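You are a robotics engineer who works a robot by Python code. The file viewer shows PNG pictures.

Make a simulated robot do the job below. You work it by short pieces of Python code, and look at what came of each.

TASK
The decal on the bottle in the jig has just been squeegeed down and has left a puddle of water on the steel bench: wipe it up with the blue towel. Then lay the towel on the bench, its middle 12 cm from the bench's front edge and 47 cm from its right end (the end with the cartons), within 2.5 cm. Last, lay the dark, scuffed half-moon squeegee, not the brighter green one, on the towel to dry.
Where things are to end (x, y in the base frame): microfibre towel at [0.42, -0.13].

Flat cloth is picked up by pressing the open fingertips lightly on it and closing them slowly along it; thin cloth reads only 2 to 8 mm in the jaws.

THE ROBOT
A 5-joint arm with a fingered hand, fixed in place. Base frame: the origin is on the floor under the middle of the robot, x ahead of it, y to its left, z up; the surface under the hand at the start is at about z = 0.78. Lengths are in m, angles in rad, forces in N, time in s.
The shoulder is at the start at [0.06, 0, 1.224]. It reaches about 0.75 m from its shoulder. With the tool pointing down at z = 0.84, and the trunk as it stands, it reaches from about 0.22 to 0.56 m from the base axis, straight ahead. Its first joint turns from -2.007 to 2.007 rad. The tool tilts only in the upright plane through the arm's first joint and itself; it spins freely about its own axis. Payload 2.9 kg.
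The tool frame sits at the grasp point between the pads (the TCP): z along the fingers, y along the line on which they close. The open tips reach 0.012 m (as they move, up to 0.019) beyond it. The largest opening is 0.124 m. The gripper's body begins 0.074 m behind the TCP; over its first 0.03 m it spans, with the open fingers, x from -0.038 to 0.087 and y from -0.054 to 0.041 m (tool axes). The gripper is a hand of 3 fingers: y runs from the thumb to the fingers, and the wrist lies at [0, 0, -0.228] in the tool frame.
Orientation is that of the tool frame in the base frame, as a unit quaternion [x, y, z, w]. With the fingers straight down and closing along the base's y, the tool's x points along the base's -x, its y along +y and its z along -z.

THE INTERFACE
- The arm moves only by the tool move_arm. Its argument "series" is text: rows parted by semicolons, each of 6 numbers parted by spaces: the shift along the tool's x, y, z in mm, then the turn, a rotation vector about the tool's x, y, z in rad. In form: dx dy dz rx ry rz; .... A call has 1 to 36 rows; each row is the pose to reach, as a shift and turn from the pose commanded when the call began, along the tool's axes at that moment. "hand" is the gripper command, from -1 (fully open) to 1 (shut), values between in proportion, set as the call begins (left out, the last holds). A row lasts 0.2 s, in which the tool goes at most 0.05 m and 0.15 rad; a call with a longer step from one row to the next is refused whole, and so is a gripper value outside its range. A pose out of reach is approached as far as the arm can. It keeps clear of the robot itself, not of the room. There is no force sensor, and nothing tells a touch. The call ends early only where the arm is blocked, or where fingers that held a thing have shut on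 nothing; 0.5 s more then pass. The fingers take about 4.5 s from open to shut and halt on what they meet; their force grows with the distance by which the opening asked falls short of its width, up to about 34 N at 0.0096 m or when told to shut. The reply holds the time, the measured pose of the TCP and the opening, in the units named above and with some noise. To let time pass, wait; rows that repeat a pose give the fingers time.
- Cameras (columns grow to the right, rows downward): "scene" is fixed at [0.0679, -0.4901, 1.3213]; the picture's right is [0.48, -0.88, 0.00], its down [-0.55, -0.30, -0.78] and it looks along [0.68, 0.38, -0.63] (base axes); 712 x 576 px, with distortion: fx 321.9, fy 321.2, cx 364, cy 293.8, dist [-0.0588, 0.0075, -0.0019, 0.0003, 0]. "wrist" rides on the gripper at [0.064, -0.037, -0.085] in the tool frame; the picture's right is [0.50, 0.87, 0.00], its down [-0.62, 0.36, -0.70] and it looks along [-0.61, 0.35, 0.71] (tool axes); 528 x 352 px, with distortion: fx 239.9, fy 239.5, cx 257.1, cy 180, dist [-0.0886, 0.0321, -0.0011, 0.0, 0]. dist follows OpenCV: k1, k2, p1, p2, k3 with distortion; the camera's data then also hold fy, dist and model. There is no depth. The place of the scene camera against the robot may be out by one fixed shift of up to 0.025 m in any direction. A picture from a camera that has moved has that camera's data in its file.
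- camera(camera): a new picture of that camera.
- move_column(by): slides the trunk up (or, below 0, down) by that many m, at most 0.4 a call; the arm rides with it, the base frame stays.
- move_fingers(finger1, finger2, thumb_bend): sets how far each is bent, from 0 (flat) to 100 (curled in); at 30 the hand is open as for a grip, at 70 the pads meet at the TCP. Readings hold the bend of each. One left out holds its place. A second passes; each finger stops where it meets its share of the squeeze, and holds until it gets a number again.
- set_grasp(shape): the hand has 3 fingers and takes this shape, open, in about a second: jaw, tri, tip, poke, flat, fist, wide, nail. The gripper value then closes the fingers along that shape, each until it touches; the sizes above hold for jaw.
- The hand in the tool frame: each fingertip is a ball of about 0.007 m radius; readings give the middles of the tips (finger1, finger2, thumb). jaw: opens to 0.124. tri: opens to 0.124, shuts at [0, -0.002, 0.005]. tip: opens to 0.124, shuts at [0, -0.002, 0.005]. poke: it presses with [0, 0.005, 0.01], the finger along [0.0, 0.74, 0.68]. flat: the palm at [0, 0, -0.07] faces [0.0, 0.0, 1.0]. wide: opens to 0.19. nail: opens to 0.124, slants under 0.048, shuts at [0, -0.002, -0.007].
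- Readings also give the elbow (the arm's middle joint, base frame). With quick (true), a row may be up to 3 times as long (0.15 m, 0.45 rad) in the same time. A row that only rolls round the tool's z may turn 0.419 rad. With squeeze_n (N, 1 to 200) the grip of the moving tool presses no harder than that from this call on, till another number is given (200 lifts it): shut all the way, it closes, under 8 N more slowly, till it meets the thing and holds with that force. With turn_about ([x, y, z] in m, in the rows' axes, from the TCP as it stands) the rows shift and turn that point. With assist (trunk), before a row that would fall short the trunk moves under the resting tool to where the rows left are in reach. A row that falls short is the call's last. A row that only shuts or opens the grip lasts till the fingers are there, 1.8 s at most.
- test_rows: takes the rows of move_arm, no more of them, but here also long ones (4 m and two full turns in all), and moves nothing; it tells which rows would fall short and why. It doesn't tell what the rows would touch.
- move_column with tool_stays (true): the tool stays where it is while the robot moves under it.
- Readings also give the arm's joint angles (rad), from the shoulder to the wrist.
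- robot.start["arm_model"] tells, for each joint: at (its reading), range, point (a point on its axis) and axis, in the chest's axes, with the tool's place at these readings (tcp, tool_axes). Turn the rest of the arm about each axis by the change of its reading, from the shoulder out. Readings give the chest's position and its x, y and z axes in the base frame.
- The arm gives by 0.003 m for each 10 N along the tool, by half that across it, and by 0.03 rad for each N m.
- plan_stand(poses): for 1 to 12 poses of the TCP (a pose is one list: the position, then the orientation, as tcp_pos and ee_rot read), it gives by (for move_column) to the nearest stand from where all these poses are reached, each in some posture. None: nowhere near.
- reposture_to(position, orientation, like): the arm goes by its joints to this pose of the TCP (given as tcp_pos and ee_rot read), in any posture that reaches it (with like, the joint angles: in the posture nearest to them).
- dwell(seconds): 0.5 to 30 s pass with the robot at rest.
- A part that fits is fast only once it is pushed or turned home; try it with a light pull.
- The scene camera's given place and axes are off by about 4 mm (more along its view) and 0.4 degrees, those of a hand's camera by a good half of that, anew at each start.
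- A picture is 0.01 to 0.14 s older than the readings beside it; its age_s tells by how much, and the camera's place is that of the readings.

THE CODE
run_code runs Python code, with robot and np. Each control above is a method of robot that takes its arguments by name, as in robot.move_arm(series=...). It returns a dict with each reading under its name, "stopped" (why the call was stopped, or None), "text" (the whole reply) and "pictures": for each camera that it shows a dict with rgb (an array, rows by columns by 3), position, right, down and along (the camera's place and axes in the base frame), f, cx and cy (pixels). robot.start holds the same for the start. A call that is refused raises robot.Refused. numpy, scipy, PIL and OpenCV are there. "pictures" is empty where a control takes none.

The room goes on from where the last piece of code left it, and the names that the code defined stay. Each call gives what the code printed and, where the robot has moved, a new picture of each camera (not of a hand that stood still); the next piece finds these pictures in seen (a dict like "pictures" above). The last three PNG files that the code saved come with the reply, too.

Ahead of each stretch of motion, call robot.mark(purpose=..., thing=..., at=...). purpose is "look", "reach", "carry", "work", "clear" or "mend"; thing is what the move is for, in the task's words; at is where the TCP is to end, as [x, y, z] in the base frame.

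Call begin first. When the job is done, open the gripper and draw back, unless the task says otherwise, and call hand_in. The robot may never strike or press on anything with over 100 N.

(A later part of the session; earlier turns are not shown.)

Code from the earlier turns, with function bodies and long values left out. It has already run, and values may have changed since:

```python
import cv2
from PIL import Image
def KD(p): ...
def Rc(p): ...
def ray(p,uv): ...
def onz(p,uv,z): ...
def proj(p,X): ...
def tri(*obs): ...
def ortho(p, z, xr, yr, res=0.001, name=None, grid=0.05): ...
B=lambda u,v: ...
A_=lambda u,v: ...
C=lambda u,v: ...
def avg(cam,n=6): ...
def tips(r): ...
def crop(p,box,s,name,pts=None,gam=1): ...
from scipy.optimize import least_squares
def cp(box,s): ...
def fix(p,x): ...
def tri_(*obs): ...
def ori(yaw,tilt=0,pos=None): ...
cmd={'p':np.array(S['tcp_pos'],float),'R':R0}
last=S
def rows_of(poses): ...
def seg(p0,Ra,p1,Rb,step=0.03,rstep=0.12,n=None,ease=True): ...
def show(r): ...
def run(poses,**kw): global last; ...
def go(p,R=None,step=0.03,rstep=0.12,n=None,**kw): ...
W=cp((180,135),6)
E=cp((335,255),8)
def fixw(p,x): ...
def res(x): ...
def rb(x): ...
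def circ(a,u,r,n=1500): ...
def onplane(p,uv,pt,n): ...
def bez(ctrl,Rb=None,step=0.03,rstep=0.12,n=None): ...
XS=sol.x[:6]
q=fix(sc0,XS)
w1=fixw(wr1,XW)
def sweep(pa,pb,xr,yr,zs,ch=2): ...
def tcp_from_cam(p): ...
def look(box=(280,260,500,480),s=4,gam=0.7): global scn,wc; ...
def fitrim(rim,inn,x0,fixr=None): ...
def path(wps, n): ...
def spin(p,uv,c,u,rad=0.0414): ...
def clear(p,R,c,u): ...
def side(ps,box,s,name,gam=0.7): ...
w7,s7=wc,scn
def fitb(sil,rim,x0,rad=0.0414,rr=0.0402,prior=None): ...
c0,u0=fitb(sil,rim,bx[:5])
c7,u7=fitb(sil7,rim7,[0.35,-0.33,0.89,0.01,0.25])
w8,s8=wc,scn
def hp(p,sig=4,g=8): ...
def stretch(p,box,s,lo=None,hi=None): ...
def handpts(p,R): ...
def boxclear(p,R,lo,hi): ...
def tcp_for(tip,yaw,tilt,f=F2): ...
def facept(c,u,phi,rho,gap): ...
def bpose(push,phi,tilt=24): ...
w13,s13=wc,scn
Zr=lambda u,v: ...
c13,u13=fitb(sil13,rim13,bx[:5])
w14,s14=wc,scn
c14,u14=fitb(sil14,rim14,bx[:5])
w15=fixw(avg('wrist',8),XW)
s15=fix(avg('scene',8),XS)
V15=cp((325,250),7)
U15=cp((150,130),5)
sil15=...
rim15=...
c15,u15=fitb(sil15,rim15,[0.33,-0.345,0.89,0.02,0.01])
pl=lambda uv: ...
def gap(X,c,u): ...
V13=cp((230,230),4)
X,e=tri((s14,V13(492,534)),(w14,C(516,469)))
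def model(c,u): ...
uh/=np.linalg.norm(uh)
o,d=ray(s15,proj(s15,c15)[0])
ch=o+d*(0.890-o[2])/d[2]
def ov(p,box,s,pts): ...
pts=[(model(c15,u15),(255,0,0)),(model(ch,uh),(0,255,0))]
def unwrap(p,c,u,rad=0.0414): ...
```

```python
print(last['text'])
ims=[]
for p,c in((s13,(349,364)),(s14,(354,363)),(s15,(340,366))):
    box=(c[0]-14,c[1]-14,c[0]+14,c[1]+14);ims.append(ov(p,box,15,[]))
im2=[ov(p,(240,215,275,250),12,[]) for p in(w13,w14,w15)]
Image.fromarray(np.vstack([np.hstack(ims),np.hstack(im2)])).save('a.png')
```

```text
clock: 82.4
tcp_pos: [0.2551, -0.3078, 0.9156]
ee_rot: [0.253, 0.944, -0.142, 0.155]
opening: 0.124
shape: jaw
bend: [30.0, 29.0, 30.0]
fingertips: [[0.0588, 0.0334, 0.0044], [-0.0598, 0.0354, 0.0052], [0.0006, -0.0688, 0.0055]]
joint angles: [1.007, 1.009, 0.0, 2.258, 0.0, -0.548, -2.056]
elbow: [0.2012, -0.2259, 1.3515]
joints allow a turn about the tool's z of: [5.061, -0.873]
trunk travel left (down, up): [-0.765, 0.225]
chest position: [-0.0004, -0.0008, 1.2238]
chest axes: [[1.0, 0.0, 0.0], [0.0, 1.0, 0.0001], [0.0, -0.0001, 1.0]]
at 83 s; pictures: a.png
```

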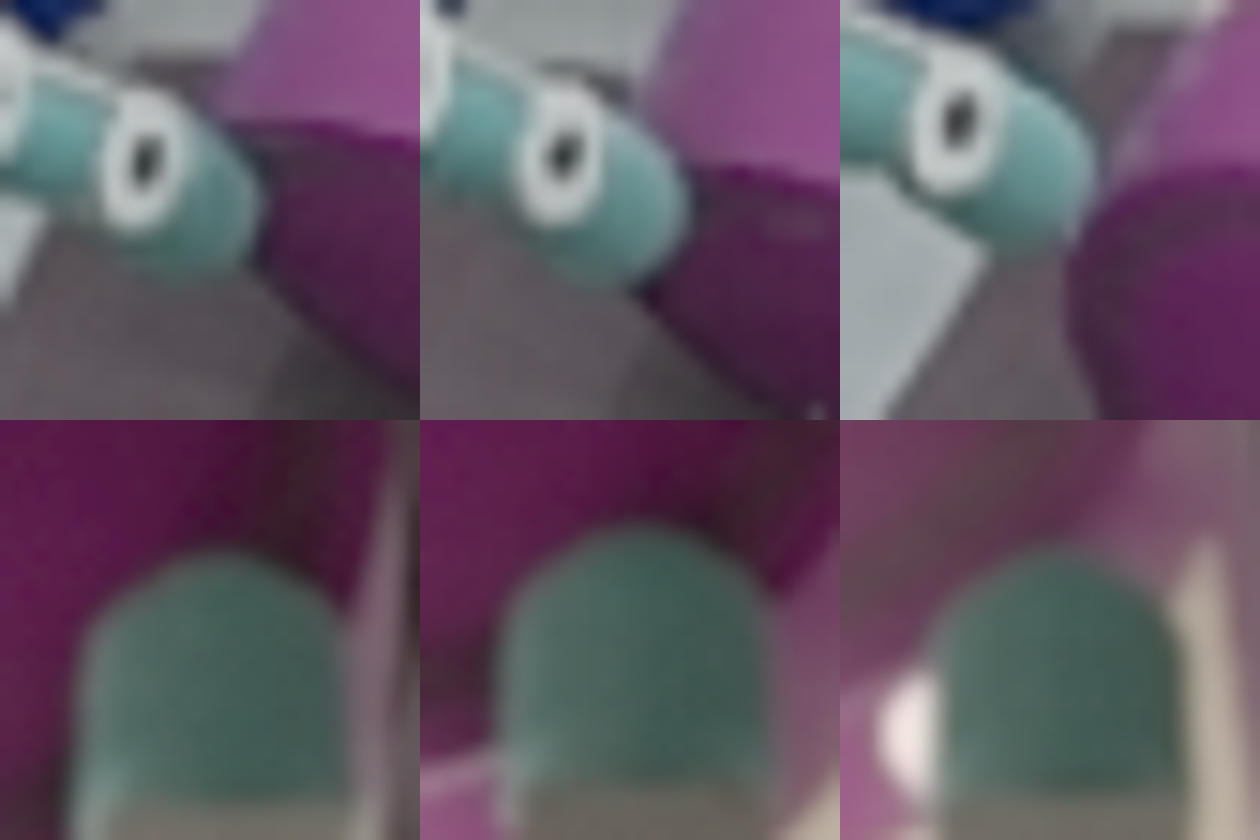

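```python
for z in(0.88,0.885,0.89,0.895):
    print(z,'w1 TLF',onz(w1,(368.5,206.5),z)[:2],'w7 TRF',onz(w7,(279,258),z)[:2],'scene right',onz(s15,V15(718,315),z)[:2],onz(s15,V15(692,425),z)[:2],'left',onz(s15,V15(570,265),z)[:2],onz(s15,V15(540,328),z)[:2])
print('mouth centre',c15+0.1975*u15)
TH=np.array([0.0,-0.0688,0.0052])
def sidept(c,u,ax,phi,g):
    e1=np.cross(u,[0,0,1.]);e1/=np.linalg.norm(e1);e2=np.cross(e1,u)
    return c+ax*u+(0.0414+0.007+g)*(np.sin(np.radians(phi))*e1+np.cos(np.radians(phi))*e2)
Ph=tcp_for(sidept(c15,u15,0.074,45,0.0),3,0,TH)+[0,0,0.022];print(Ph)
p0=cmd['p']
ps=path([[*p0,-30,24],[*(p0+[-0.003,0.005,0.007]),-30,24],[0.262,-0.295,0.96,-26,19],[0.31,-0.297,0.99,-15,10],[0.38,-0.304,0.982,-2,2],[Ph[0]-0.003,Ph[1],Ph[2]+0.008,3,0],[*Ph,3,0]],17)
print([round(float(clear(p,R,c15,u15)),3) for p,R in ps]);print(robot.test_rows(series=rows_of(ps))['text'])
```

```text
0.88 w1 TLF [ 0.5209 -0.3167] w7 TRF [ 0.5256 -0.3573] scene right [ 0.5986 -0.3502] [ 0.5488 -0.3612] left [ 0.5994 -0.302 ] [ 0.5672 -0.3064]
0.885 w1 TLF [ 0.5171 -0.3105] w7 TRF [ 0.5163 -0.3621] scene right [ 0.5925 -0.3518] [ 0.5433 -0.3627] left [ 0.5933 -0.3042] [ 0.5615 -0.3085]
0.89 w1 TLF [ 0.5133 -0.3043] w7 TRF [ 0.507  -0.3669] scene right [ 0.5864 -0.3535] [ 0.5378 -0.3642] left [ 0.5872 -0.3064] [ 0.5557 -0.3106]
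0.895 w1 TLF [ 0.5096 -0.298 ] w7 TRF [ 0.4977 -0.3717] scene right [ 0.5803 -0.3551] [ 0.5323 -0.3657] left [ 0.5811 -0.3086] [ 0.55   -0.3128]
mouth centre [ 0.5315 -0.3363  0.9072]
[ 0.4052 -0.3088  0.9634]
[0.011, 0.018, 0.027, 0.037, 0.044, 0.051, 0.058, 0.061, 0.052, 0.044, 0.041, 0.038, 0.035, 0.032, 0.028, 0.024, 0.017]
every row is in reach
fingertips at the last pose, as now bent (base frame): [[0.344, -0.279, 0.959], [0.463, -0.273, 0.959], [0.409, -0.379, 0.959]]
at 83 s; pictures: scene, wrist
```

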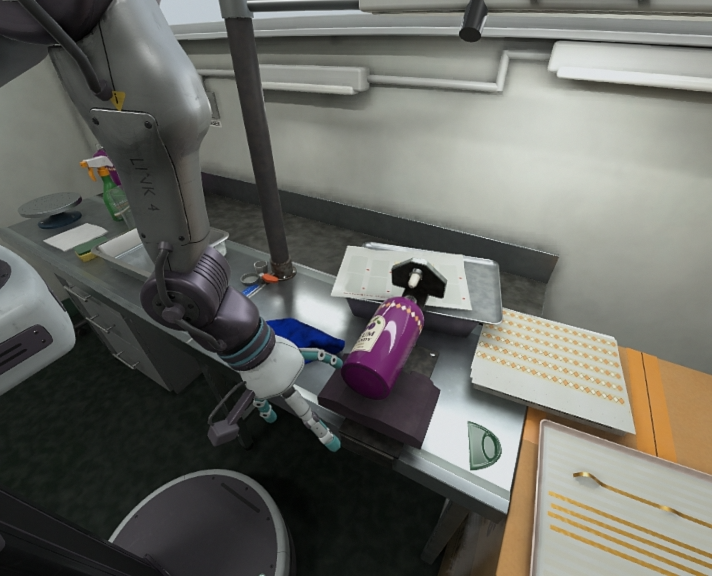

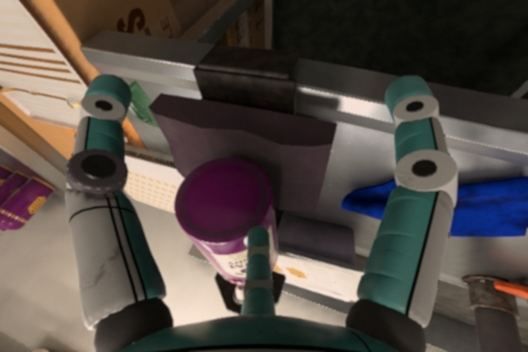

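```python
p0=cmd['p'].copy()
ps=[(p,ori(-30,24,p)) for p in [p0+np.array([-0.0015,0.003,0.0025])*s for s in(0.3,0.65,1.0)]]
robot.mark(purpose='mend',thing='bottle in the jig',at=list(Ph))
r=run(ps);print(tips(r)[1])
look((230,230,470,450),4)
side([s15,scn],(330,250,455,410),5,'c.png')
d=np.abs(scn['rgb'].astype(int)-s15['rgb'].astype(int));Image.fromarray(np.clip(d*5,0,255).astype('u1')[250:410,320:455]).resize((675,800)).save('b.png')
```

```text
t 83.5 stopped None tcp [0.2551, -0.3061, 0.9192] err mm [ 1.1 -1.2  0.1] rot err [-0.004 -0.003 -0.   ] open 0.124 bend [30.0, 30.0, 30.0]
[ 0.3232 -0.3056  0.9301]
tcp by cam [ 0.2548 -0.3065  0.9188]
at 84 s; pictures: scene, wrist, a.png, c.png, b.png
```

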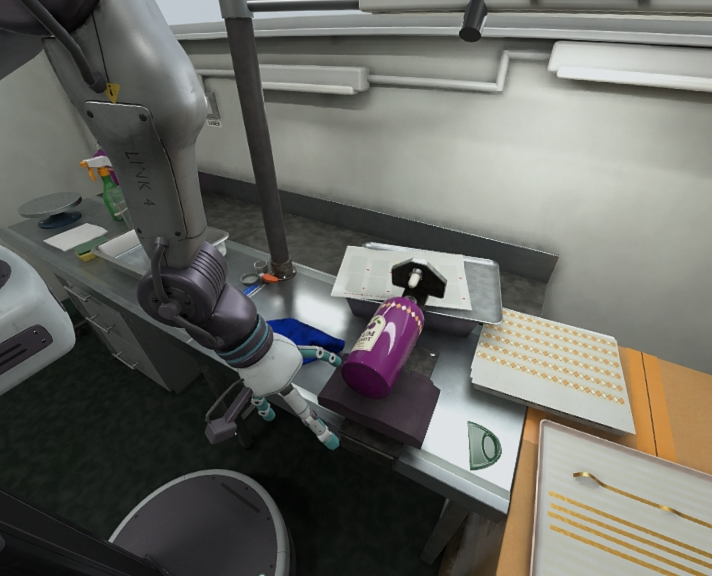

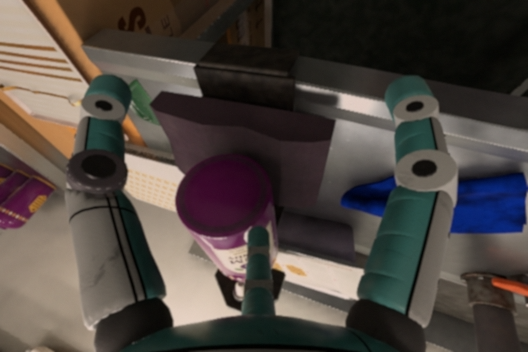

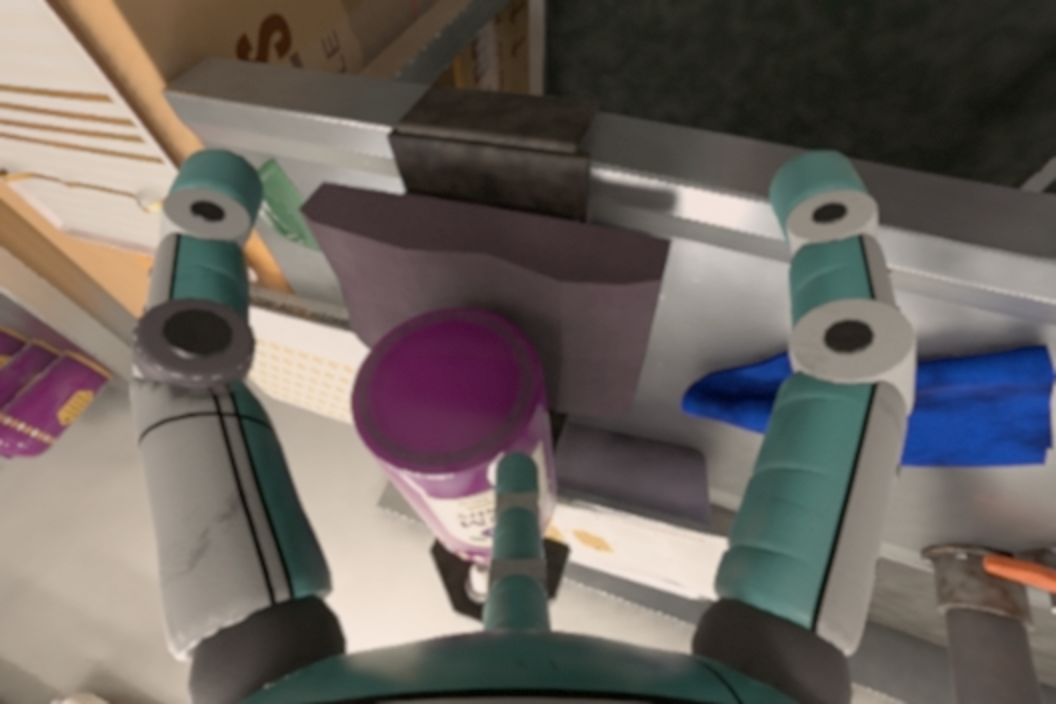

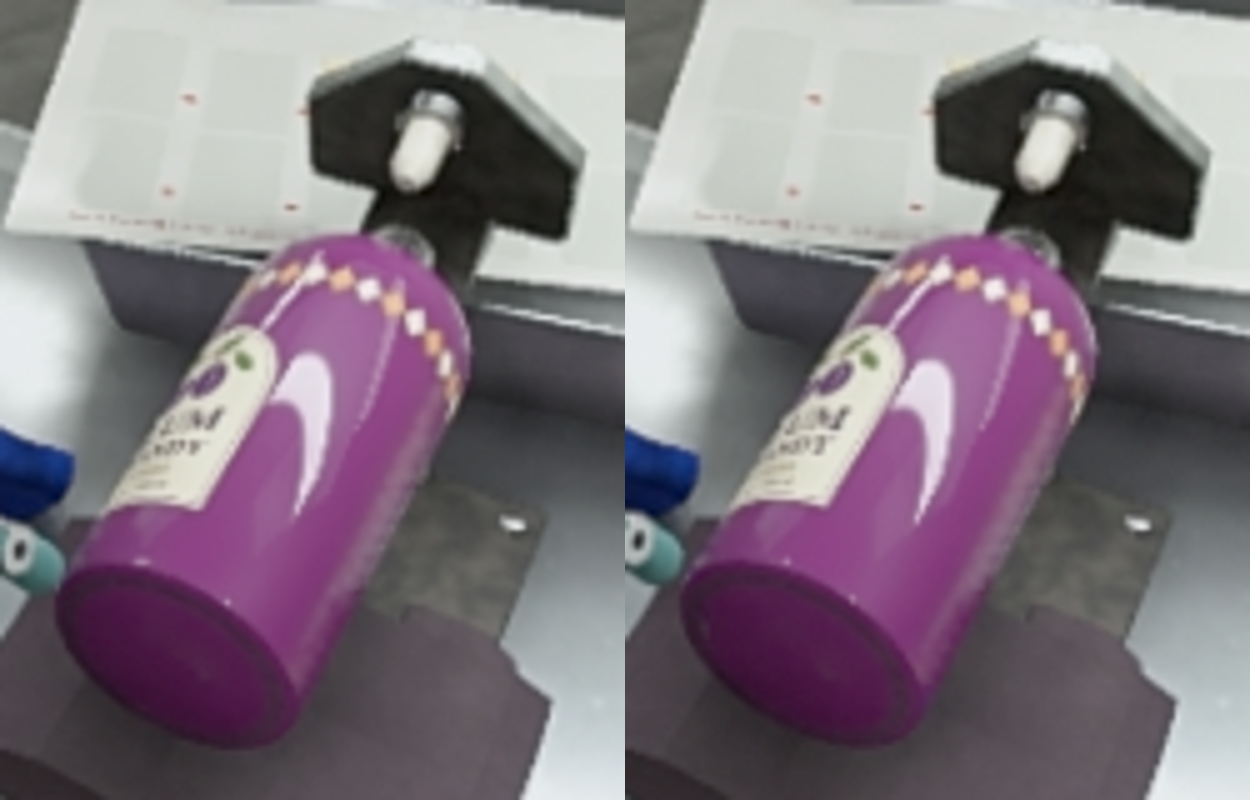

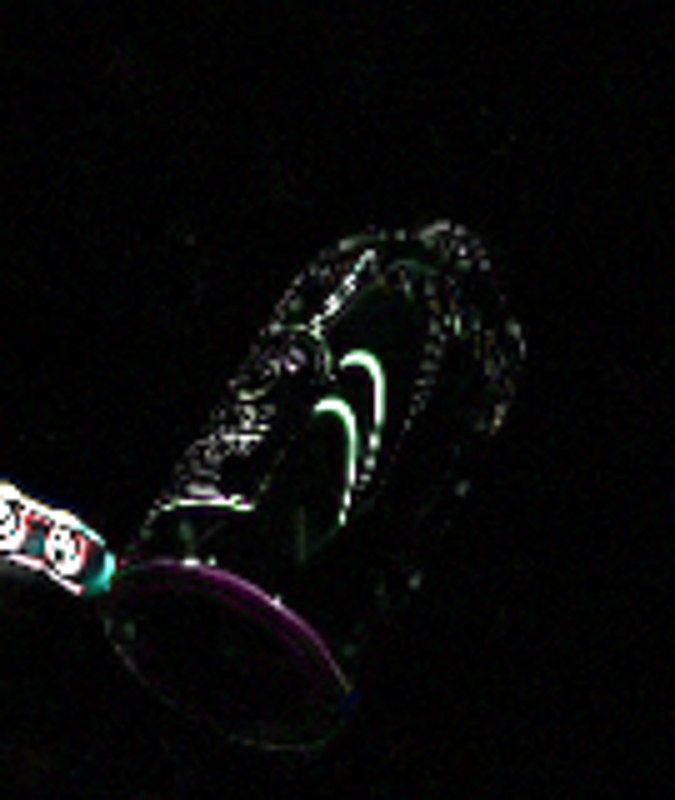

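```python
s16=scn
def shift(a,b,box):
    f=lambda p:p['rgb'][box[1]:box[3],box[0]:box[2]].astype('f4').mean(2)
    M=np.eye(2,3,dtype='f4')
    try: _,M=cv2.findTransformECC(f(a),f(b),M,cv2.MOTION_TRANSLATION,(3,100,1e-6),None,3)
    except Exception as e: return None
    return M[:,2].round(2)
def bshift(a,b): return 'label',shift(a,b,(360,332,374,354)),'band',shift(a,b,(394,300,416,318))
print(bshift(s15,s16))
r=robot.dwell(seconds=1.0)
s17=fix(avg('scene',4),XS);print(r['clock'],bshift(s16,s17))
d=np.abs(s17['rgb'].astype(int)-s16['rgb'].astype(int));Image.fromarray(np.clip(d*5,0,255).astype('u1')[250:410,320:455]).resize((675,800)).save('b.png')
```

```text
('label', array([ 0.2 , -0.29], dtype=float32), 'band', array([ 0.13, -0.03], dtype=float32))
84.5 ('label', array([-0.,  0.], dtype=float32), 'band', array([ 0., -0.], dtype=float32))
at 85 s; pictures: scene, wrist, b.png
```

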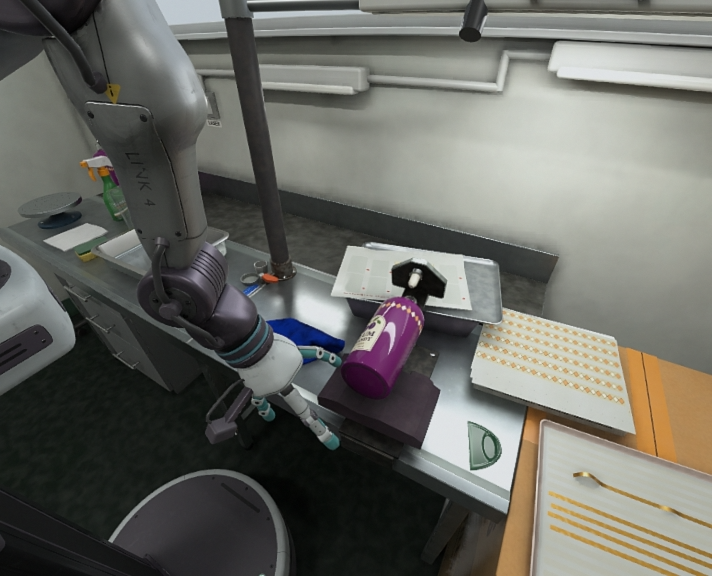

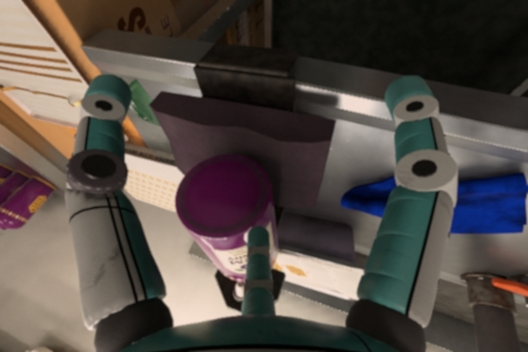

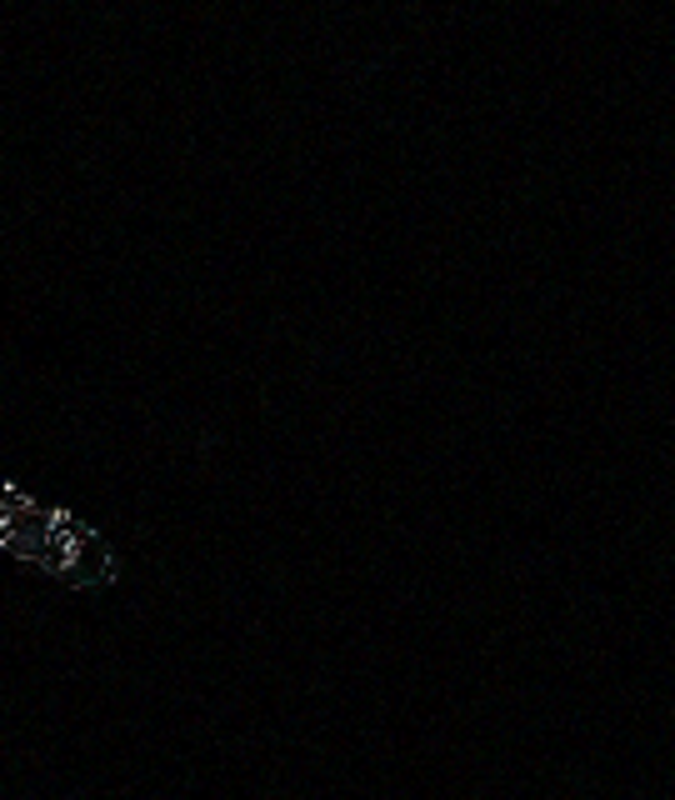

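```python
p0=cmd['p']
ps=path([[*p0,-30,24],[*(p0+[-0.0015,0.003,0.008]),-30,24],[0.262,-0.295,0.96,-26,19],[0.31,-0.297,0.99,-15,10],[0.38,-0.304,0.982,-2,2],[Ph[0]-0.003,Ph[1],Ph[2]+0.008,3,0],[*Ph,3,0]],15)
print([round(float(clear(p,R,c15,u15)),3) for p,R in ps])
robot.mark(purpose='mend',thing='bottle in the jig',at=list(Ph))
r=run(ps);print(tips(r))
look((230,230,470,450),4)
w18,s18=wc,scn
def model(c,u): return np.vstack([circ(c+u*s,u,r_,n) for s,r_,n in((0,0.0402,40),(0.1355,0.0414,60),(0.1975,0.0135,16))])
Image.fromarray(ov(wc,(0,0,528,352),2,[(model(c15,u15),(0,255,0))])).save('a.png')
```

```text
[0.014, 0.023, 0.034, 0.042, 0.05, 0.057, 0.062, 0.051, 0.043, 0.04, 0.036, 0.033, 0.029, 0.024, 0.017]
t 88.0 stopped None tcp [0.4078, -0.3098, 0.964] err mm [ 2.6 -1.   0.6] rot err [ 0.002  0.    -0.   ] open 0.124 bend [30.0, 30.0, 30.0]
[[ 0.3473 -0.2795  0.9597]
 [ 0.4659 -0.2728  0.9592]
 [ 0.4108 -0.3785  0.9584]]
tcp by cam [ 0.4063 -0.3097  0.9639]
at 88 s; pictures: scene, wrist, b.png, a.png
```

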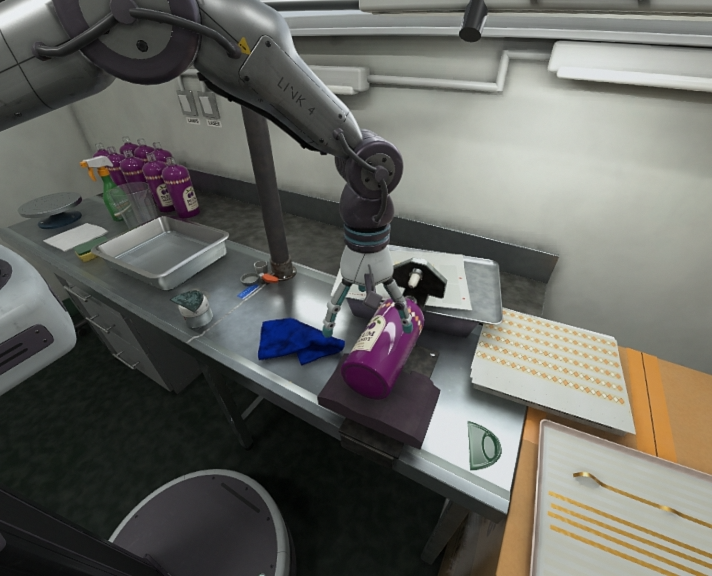

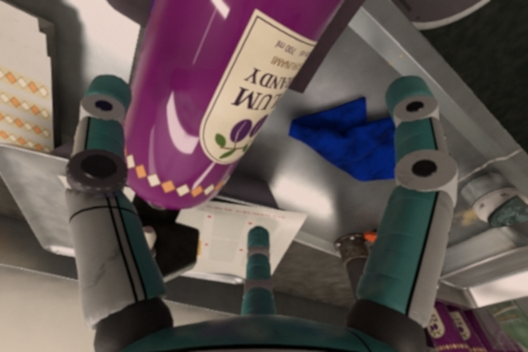

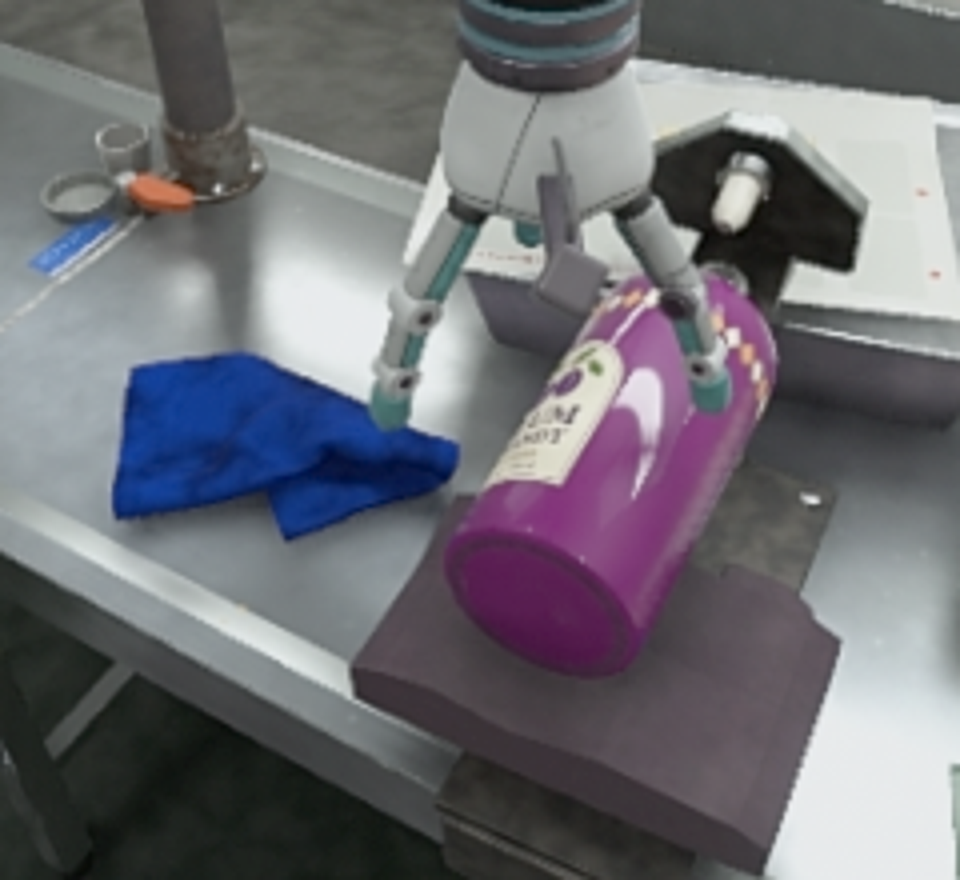

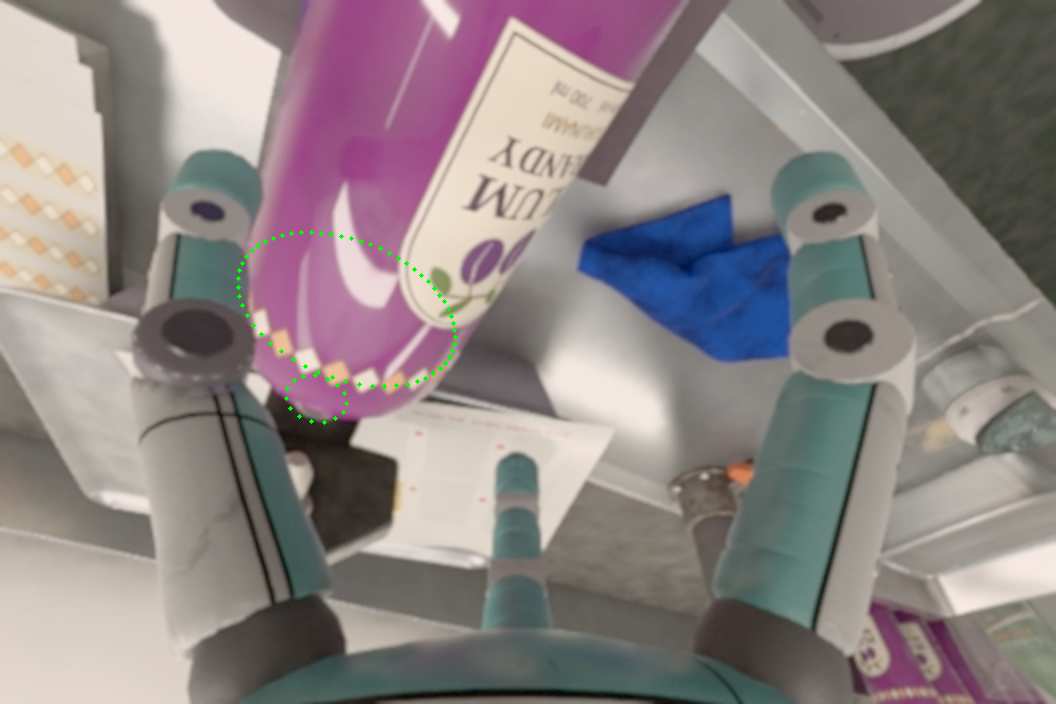

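```python
def frame(u):
    e1=np.cross(u,[0,0,1.]);e1/=np.linalg.norm(e1);return e1,np.cross(e1,u)
def fitfull(sil,rim,marks,x0,rad=None):
    def f(x):
        a=x[:3];u=np.array([1,x[3],x[4]]);u/=np.linalg.norm(u);r=[];R_=x[6] if rad is None else rad
        for p,uv in sil:
            o,d=ray(p,uv);n=np.cross(d,u);n/=np.linalg.norm(n);r.append(abs((o-a)@n)-R_)
        c=circ(a,u,R_-0.001,3000)
        for p,uv in rim:
            o,d=ray(p,uv);r.append(np.linalg.norm(np.cross(c-o,d),axis=1).min())
        e1,e2=frame(u)
        for p,uv,ph,ax in marks:
            t=np.radians(ph+x[5]);X=a+ax*u+R_*(np.sin(t)*e1+np.cos(t)*e2);o,d=ray(p,uv);r+=list(np.cross(X-o,d))
        return np.array(r)*1000
    s=least_squares(f,x0,diff_step=1e-4,x_scale=[.01,.01,.01,.1,.1,10,.01][:len(x0)]);u=np.array([1,s.x[3],s.x[4]]);u/=np.linalg.norm(u)
    print('base',s.x[:3],'axis',u,'spin',s.x[5:],'rms',np.sqrt(np.mean(s.fun**2)).round(1));return s.x[:3],u,s.x[5]
sil18=[x for x in sil15 if x[0] is s15]+[(w18,C(*u)) for u in[(304,15),(285,90),(268,160),(675,18),(620,110),(540,228),(480,322)]]
rim18=[x for x in rim15 if x[0] is s15]
marks=[(w18,C(483,261),-12.0,0.0815),(s15,V15(328,530),-12,0.0815),(w18,C(368,381),10.8,0.1355),(w18,C(307,359),38,0.1355),(w18,C(261,323),65.3,0.1355),(s15,V15(476,382),10.8,0.1355),(s15,V15(550,404),38,0.1355),(s15,V15(617,451),65.3,0.1355)]
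c18,u18,sp=fitfull(sil18,rim18,marks,[*c15,0.056,0.04,-27,0.041])
print(spin(w18,C(513,17),c18,u18,0.0405))
```

```text
base [ 0.3369 -0.3457  0.8944] axis [0.9976 0.0564 0.0413] spin [-25.7645   0.0426] rms 0.8
(np.float64(-4.6), np.float64(0.0216))
at 88 s; pictures: none, as the robot has not moved
```

```python
RB=0.0426
def sidept(c,u,ax,phi,g):
    e1,e2=frame(u);return c+ax*u+(RB+0.007+g)*(np.sin(np.radians(phi))*e1+np.cos(np.radians(phi))*e2)
R=ori(3)
tp=lambda ax,phi,g:(sidept(c18,u18,ax,phi,g)-R.apply(TH)+[-0.001,0.0008,0],R)
pa=tp(0.07,46,0.003)[0]
ps=[(cmd['p']+(pa-cmd['p'])*s,R) for s in(0.3,0.7,1)]+[tp(0.07,47,0.0005),tp(0.0705,49,-0.001)]
ps+=[tp(0.0705+0.005*s,49+28*s,-0.0012-0.0015*s) for s in np.arange(1,11)/10]
print(ps[-1][0],[gap(x,c18,u18) for x in ps[-1][0]+R.apply(last['fingertips'])])
robot.mark(purpose='mend',thing='bottle in the jig',at=list(ps[-1][0]))
r=run(ps);print(r['fingertips'],tips(r))
look((260,230,480,450),4)
w19,s19=wc,scn
def model(c,u): return np.vstack([circ(c+u*s,u,r_,n) for s,r_,n in((0,RB-0.001,40),(0.1355,RB,60),(0.1975,0.0135,16))])
Image.fromarray(ov(wc,(0,0,528,352),2,[(model(c18,u18),(0,255,0))])).save('a.png')
side([s18,scn],(330,250,455,410),5,'c.png')
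```

```text
[ 0.4098 -0.3176  0.9133] [(np.float64(-0.0162), np.float64(0.0184), 0.0184), (np.float64(-0.1348), np.float64(0.0174), 0.0174), (np.float64(-0.0739), np.float64(0.0052), 0.0052)]
t 91.4 stopped None tcp [0.4091, -0.3199, 0.9139] err mm [-0.7 -2.3  0.6] rot err [-0.002 -0.004  0.002] open 0.1238 bend [30.0, 30.0, 30.0]
[[0.0588, 0.0334, 0.0044], [-0.0599, 0.0339, 0.0049], [0.0006, -0.0688, 0.0055]] [[ 0.3486 -0.2897  0.9092]
 [ 0.4671 -0.2828  0.9092]
 [ 0.4122 -0.3886  0.9085]]
tcp by cam [ 0.4109 -0.3199  0.9123]
at 91 s; pictures: scene, wrist, b.png, a.png, c.png
```

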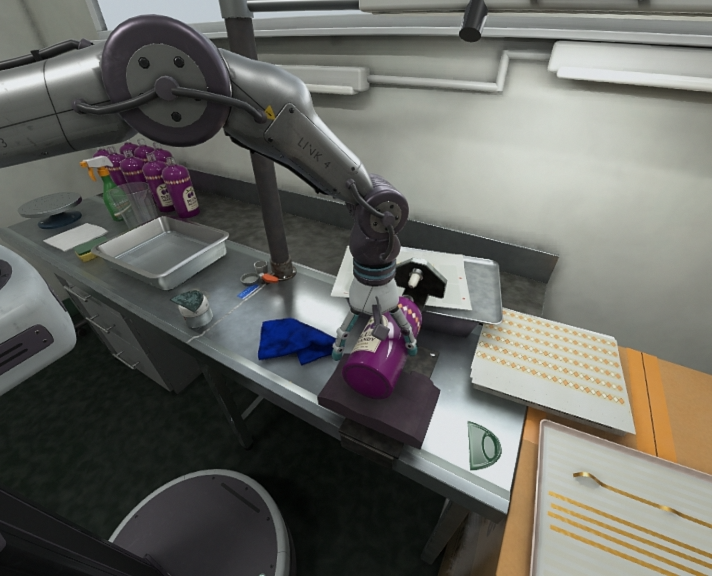

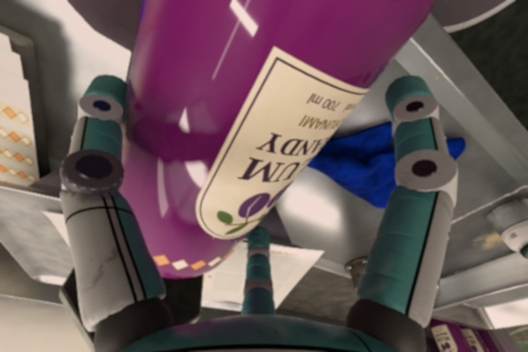

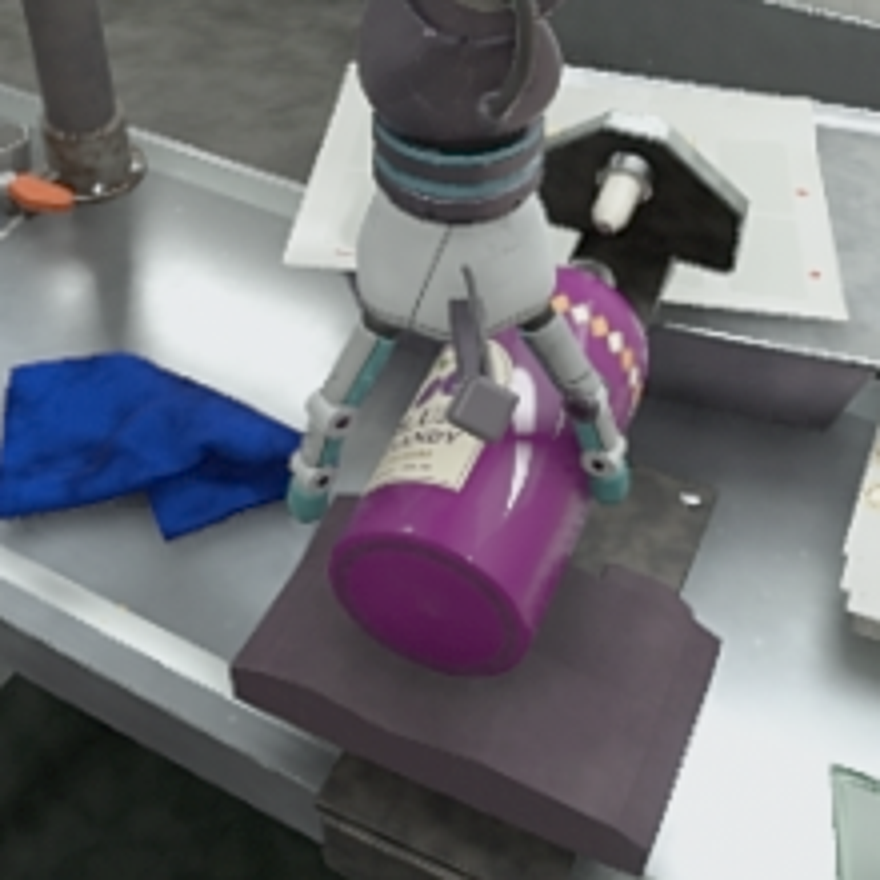

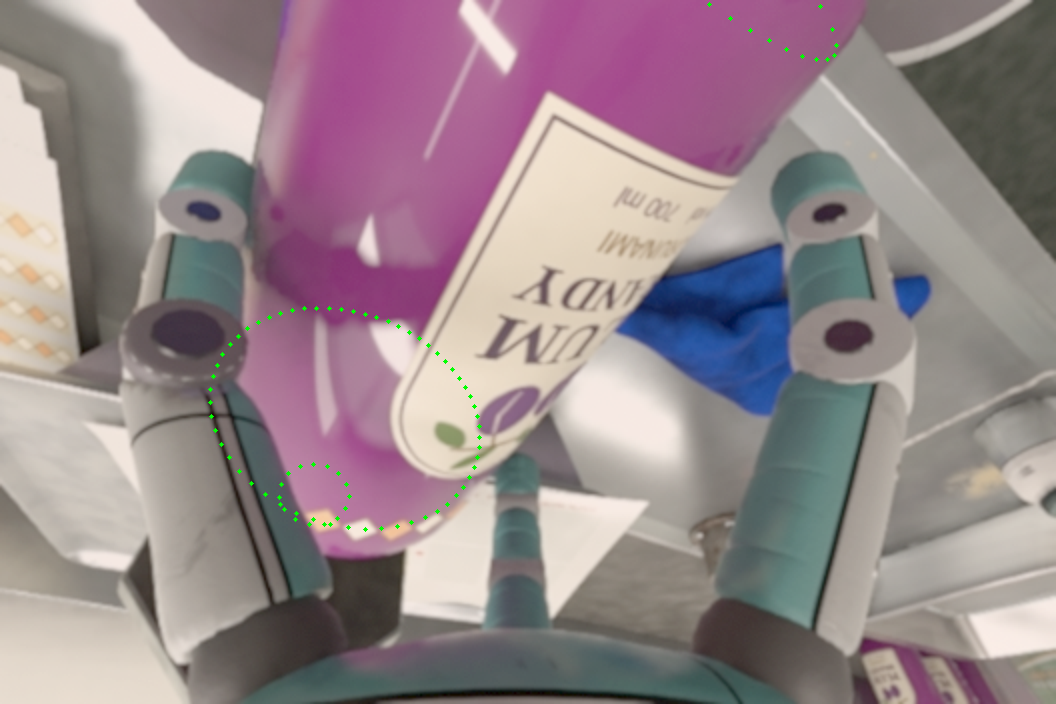

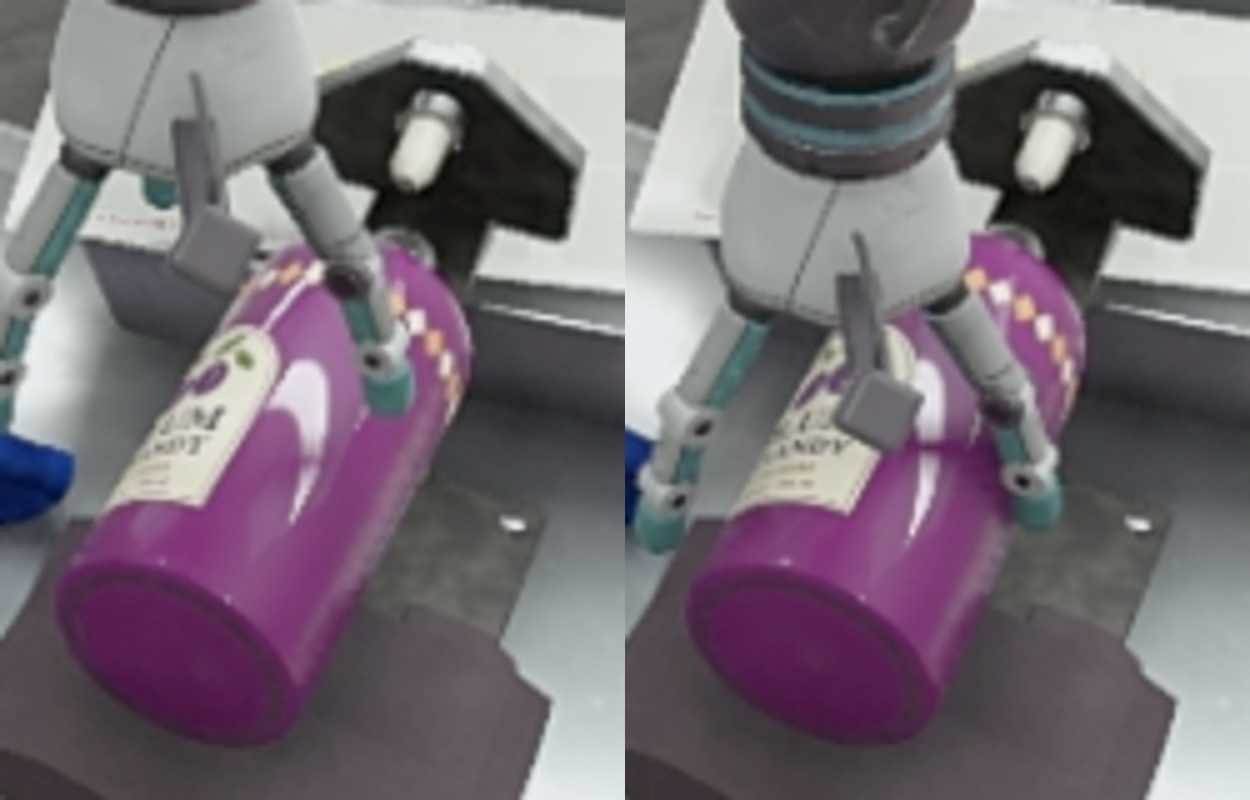

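```python
sil19=[(s19,Zr(*u)) for u in[(700,560),(730,510),(955,680),(1000,580),(1065,425)]]+[(w19,C(*u)) for u in[(283,20),(270,90),(830,68),(790,118),(730,190),(640,302),(560,400)]]
rim19=[(s19,Zr(*u)) for u in[(687,605),(750,562),(850,597),(915,660),(938,705),(880,744),(790,720),(720,665)]]
marks=[(w19,C(508,410),-12.0,0.0815),(w19,C(361,529),10.8,0.1355),(s19,Zr(1002,294),38,0.1355),(s19,Zr(1044,328),65.3,0.1355)]
c19,u19,sp=fitfull(sil19,rim19,marks,[*c18,0.056,0.04,-20],RB)
c19b,u19b,sp=fitfull(sil19,rim19,marks,[*c18,0.056,0.04,-20,0.042])
print([gap(x,c19,u19) for x in tips(last)],c19+0.1975*u19)
```

```text
base [ 0.3384 -0.3475  0.8958] axis [0.9958 0.0864 0.0295] spin [-20.274] rms 1.1
base [ 0.3398 -0.3468  0.8935] axis [0.9955 0.0866 0.0378] spin [-19.862    0.0433] rms 1.1
[(np.float64(-0.0155), np.float64(0.0173), 0.0173), (np.float64(-0.1341), np.float64(0.0133), 0.0133), (np.float64(-0.0703), np.float64(0.0078), 0.0078)] [ 0.5351 -0.3304  0.9016]
at 91 s; pictures: none, as the robot has not moved
```

```python
p0=cmd['p'].copy()
ps=[(p0+np.array([0.002*s,0.0018*min(1,s*4)+0.0005*s,-0.014*s]),R) for s in np.arange(1,9)/8]
robot.mark(purpose='mend',thing='bottle in the jig',at=list(ps[-1][0]))
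r=run(ps);print(r['fingertips'],tips(r))
look((260,230,480,450),4)
w20,s20=wc,scn
side([s19,scn],(330,250,455,410),5,'b.png')
```

```text
t 93.3 stopped None tcp [0.4112, -0.3166, 0.8999] err mm [-0.6 -1.3  0.6] rot err [-0.004 -0.004 -0.002] open 0.123 bend [30.0, 30.0, 31.0]
[[0.0588, 0.0334, 0.0044], [-0.0597, 0.0354, 0.0051], [-0.0004, -0.0686, 0.0052]] [[ 0.3508 -0.2862  0.8951]
 [ 0.4691 -0.2783  0.8949]
 [ 0.415  -0.3851  0.895 ]]
tcp by cam [ 0.4127 -0.3174  0.9008]
at 93 s; pictures: scene, wrist, a.png, b.png
```

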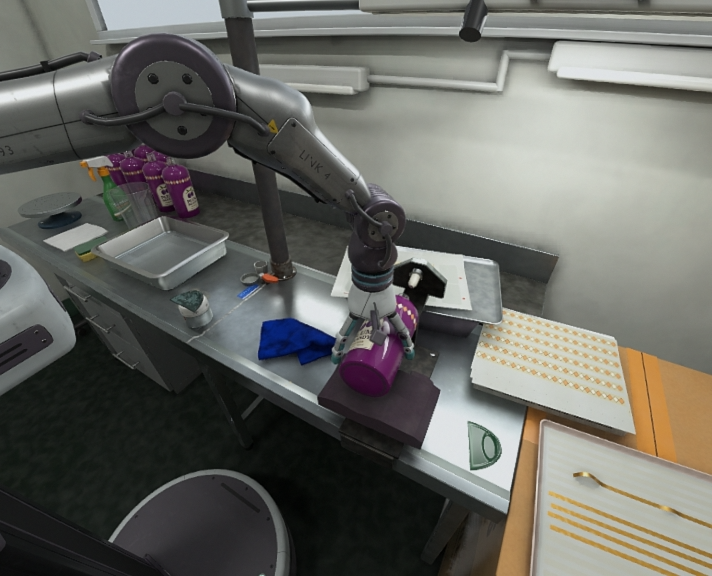

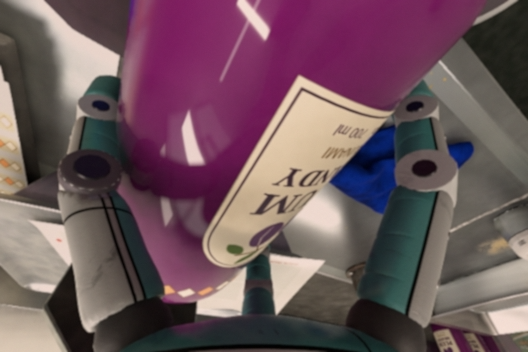

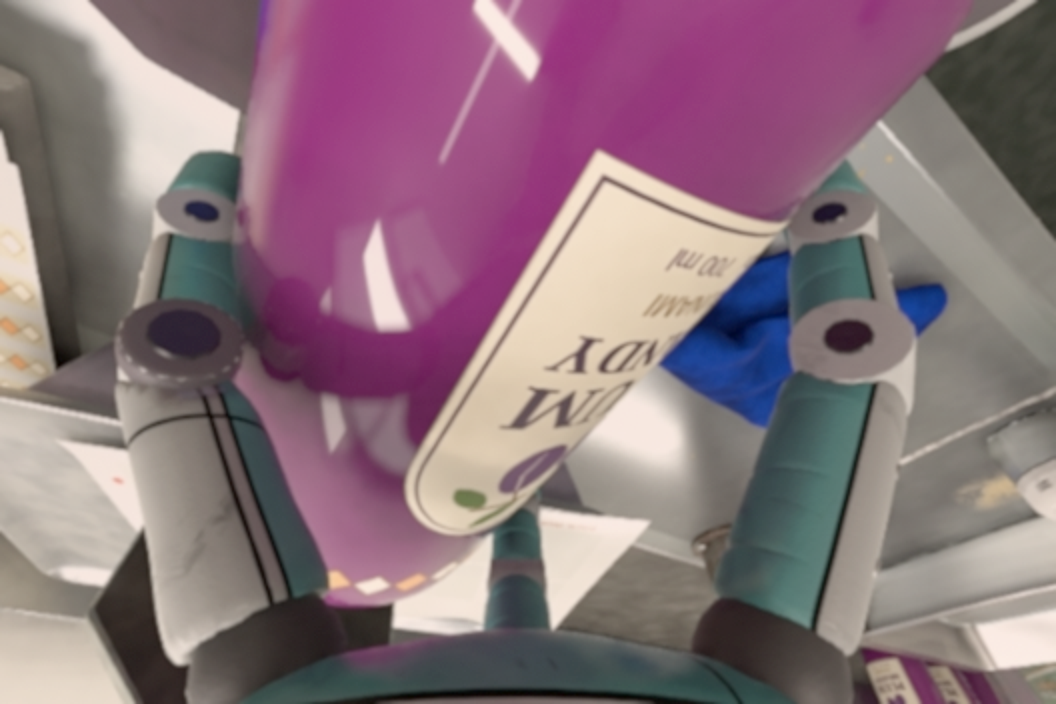

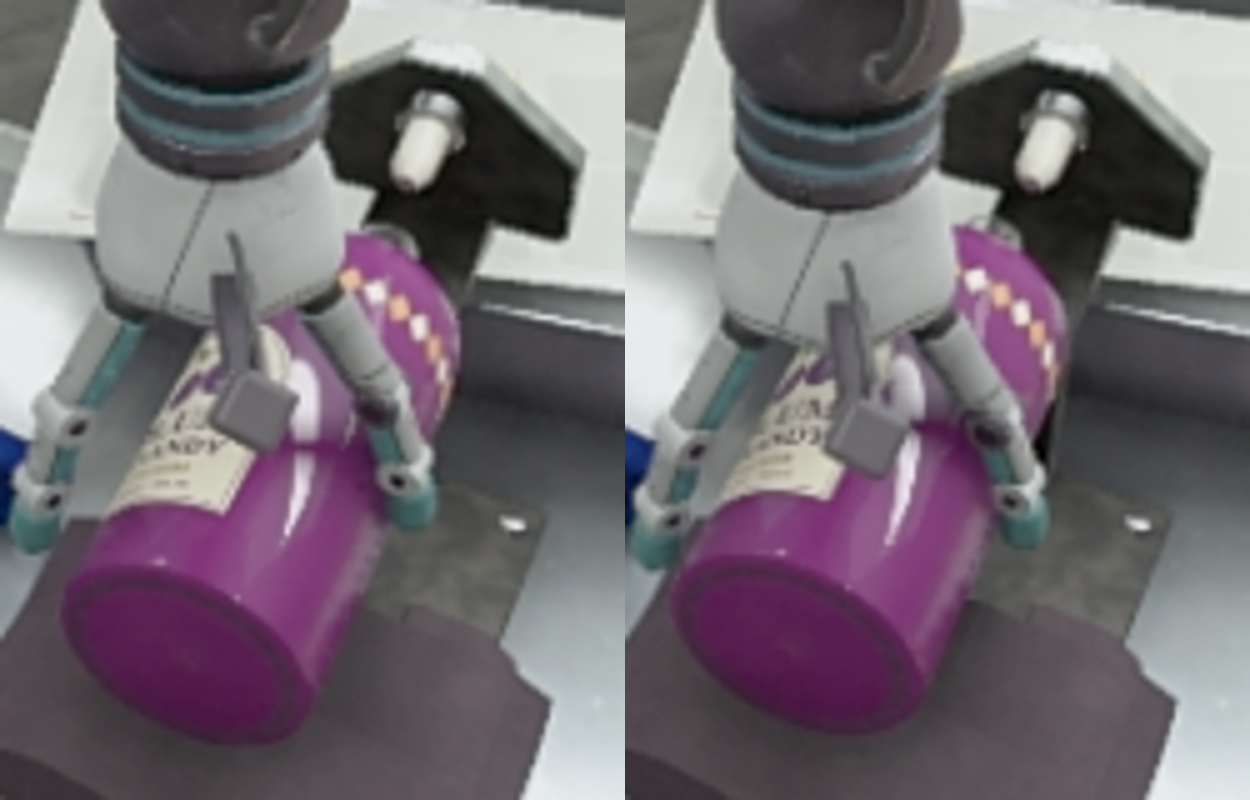

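```python
p0=cmd['p'].copy()
ps=[(p0+np.array([0,-0.0075*s,0]),R) for s in np.arange(1,6)/5]
robot.mark(purpose='mend',thing='bottle in the jig',at=list(ps[-1][0]))
r=run(ps);print(r['fingertips'],tips(r))
look((260,230,480,450),4)
w21,s21=wc,scn
side([s19,scn],(330,250,455,410),5,'b.png')
```

```text
t 94.8 stopped None tcp [0.4112, -0.3233, 0.9002] err mm [-0.6 -0.5  0.9] rot err [0.    0.    0.002] open 0.1236 bend [30.0, 30.0, 30.0]
[[0.0588, 0.0334, 0.0044], [-0.0596, 0.0335, 0.0054], [0.0006, -0.0679, 0.006]] [[ 0.3507 -0.2931  0.8958]
 [ 0.4689 -0.2866  0.8948]
 [ 0.4143 -0.3911  0.8942]]
tcp by cam [ 0.4116 -0.3237  0.8989]
at 95 s; pictures: scene, wrist, a.png, b.png
```

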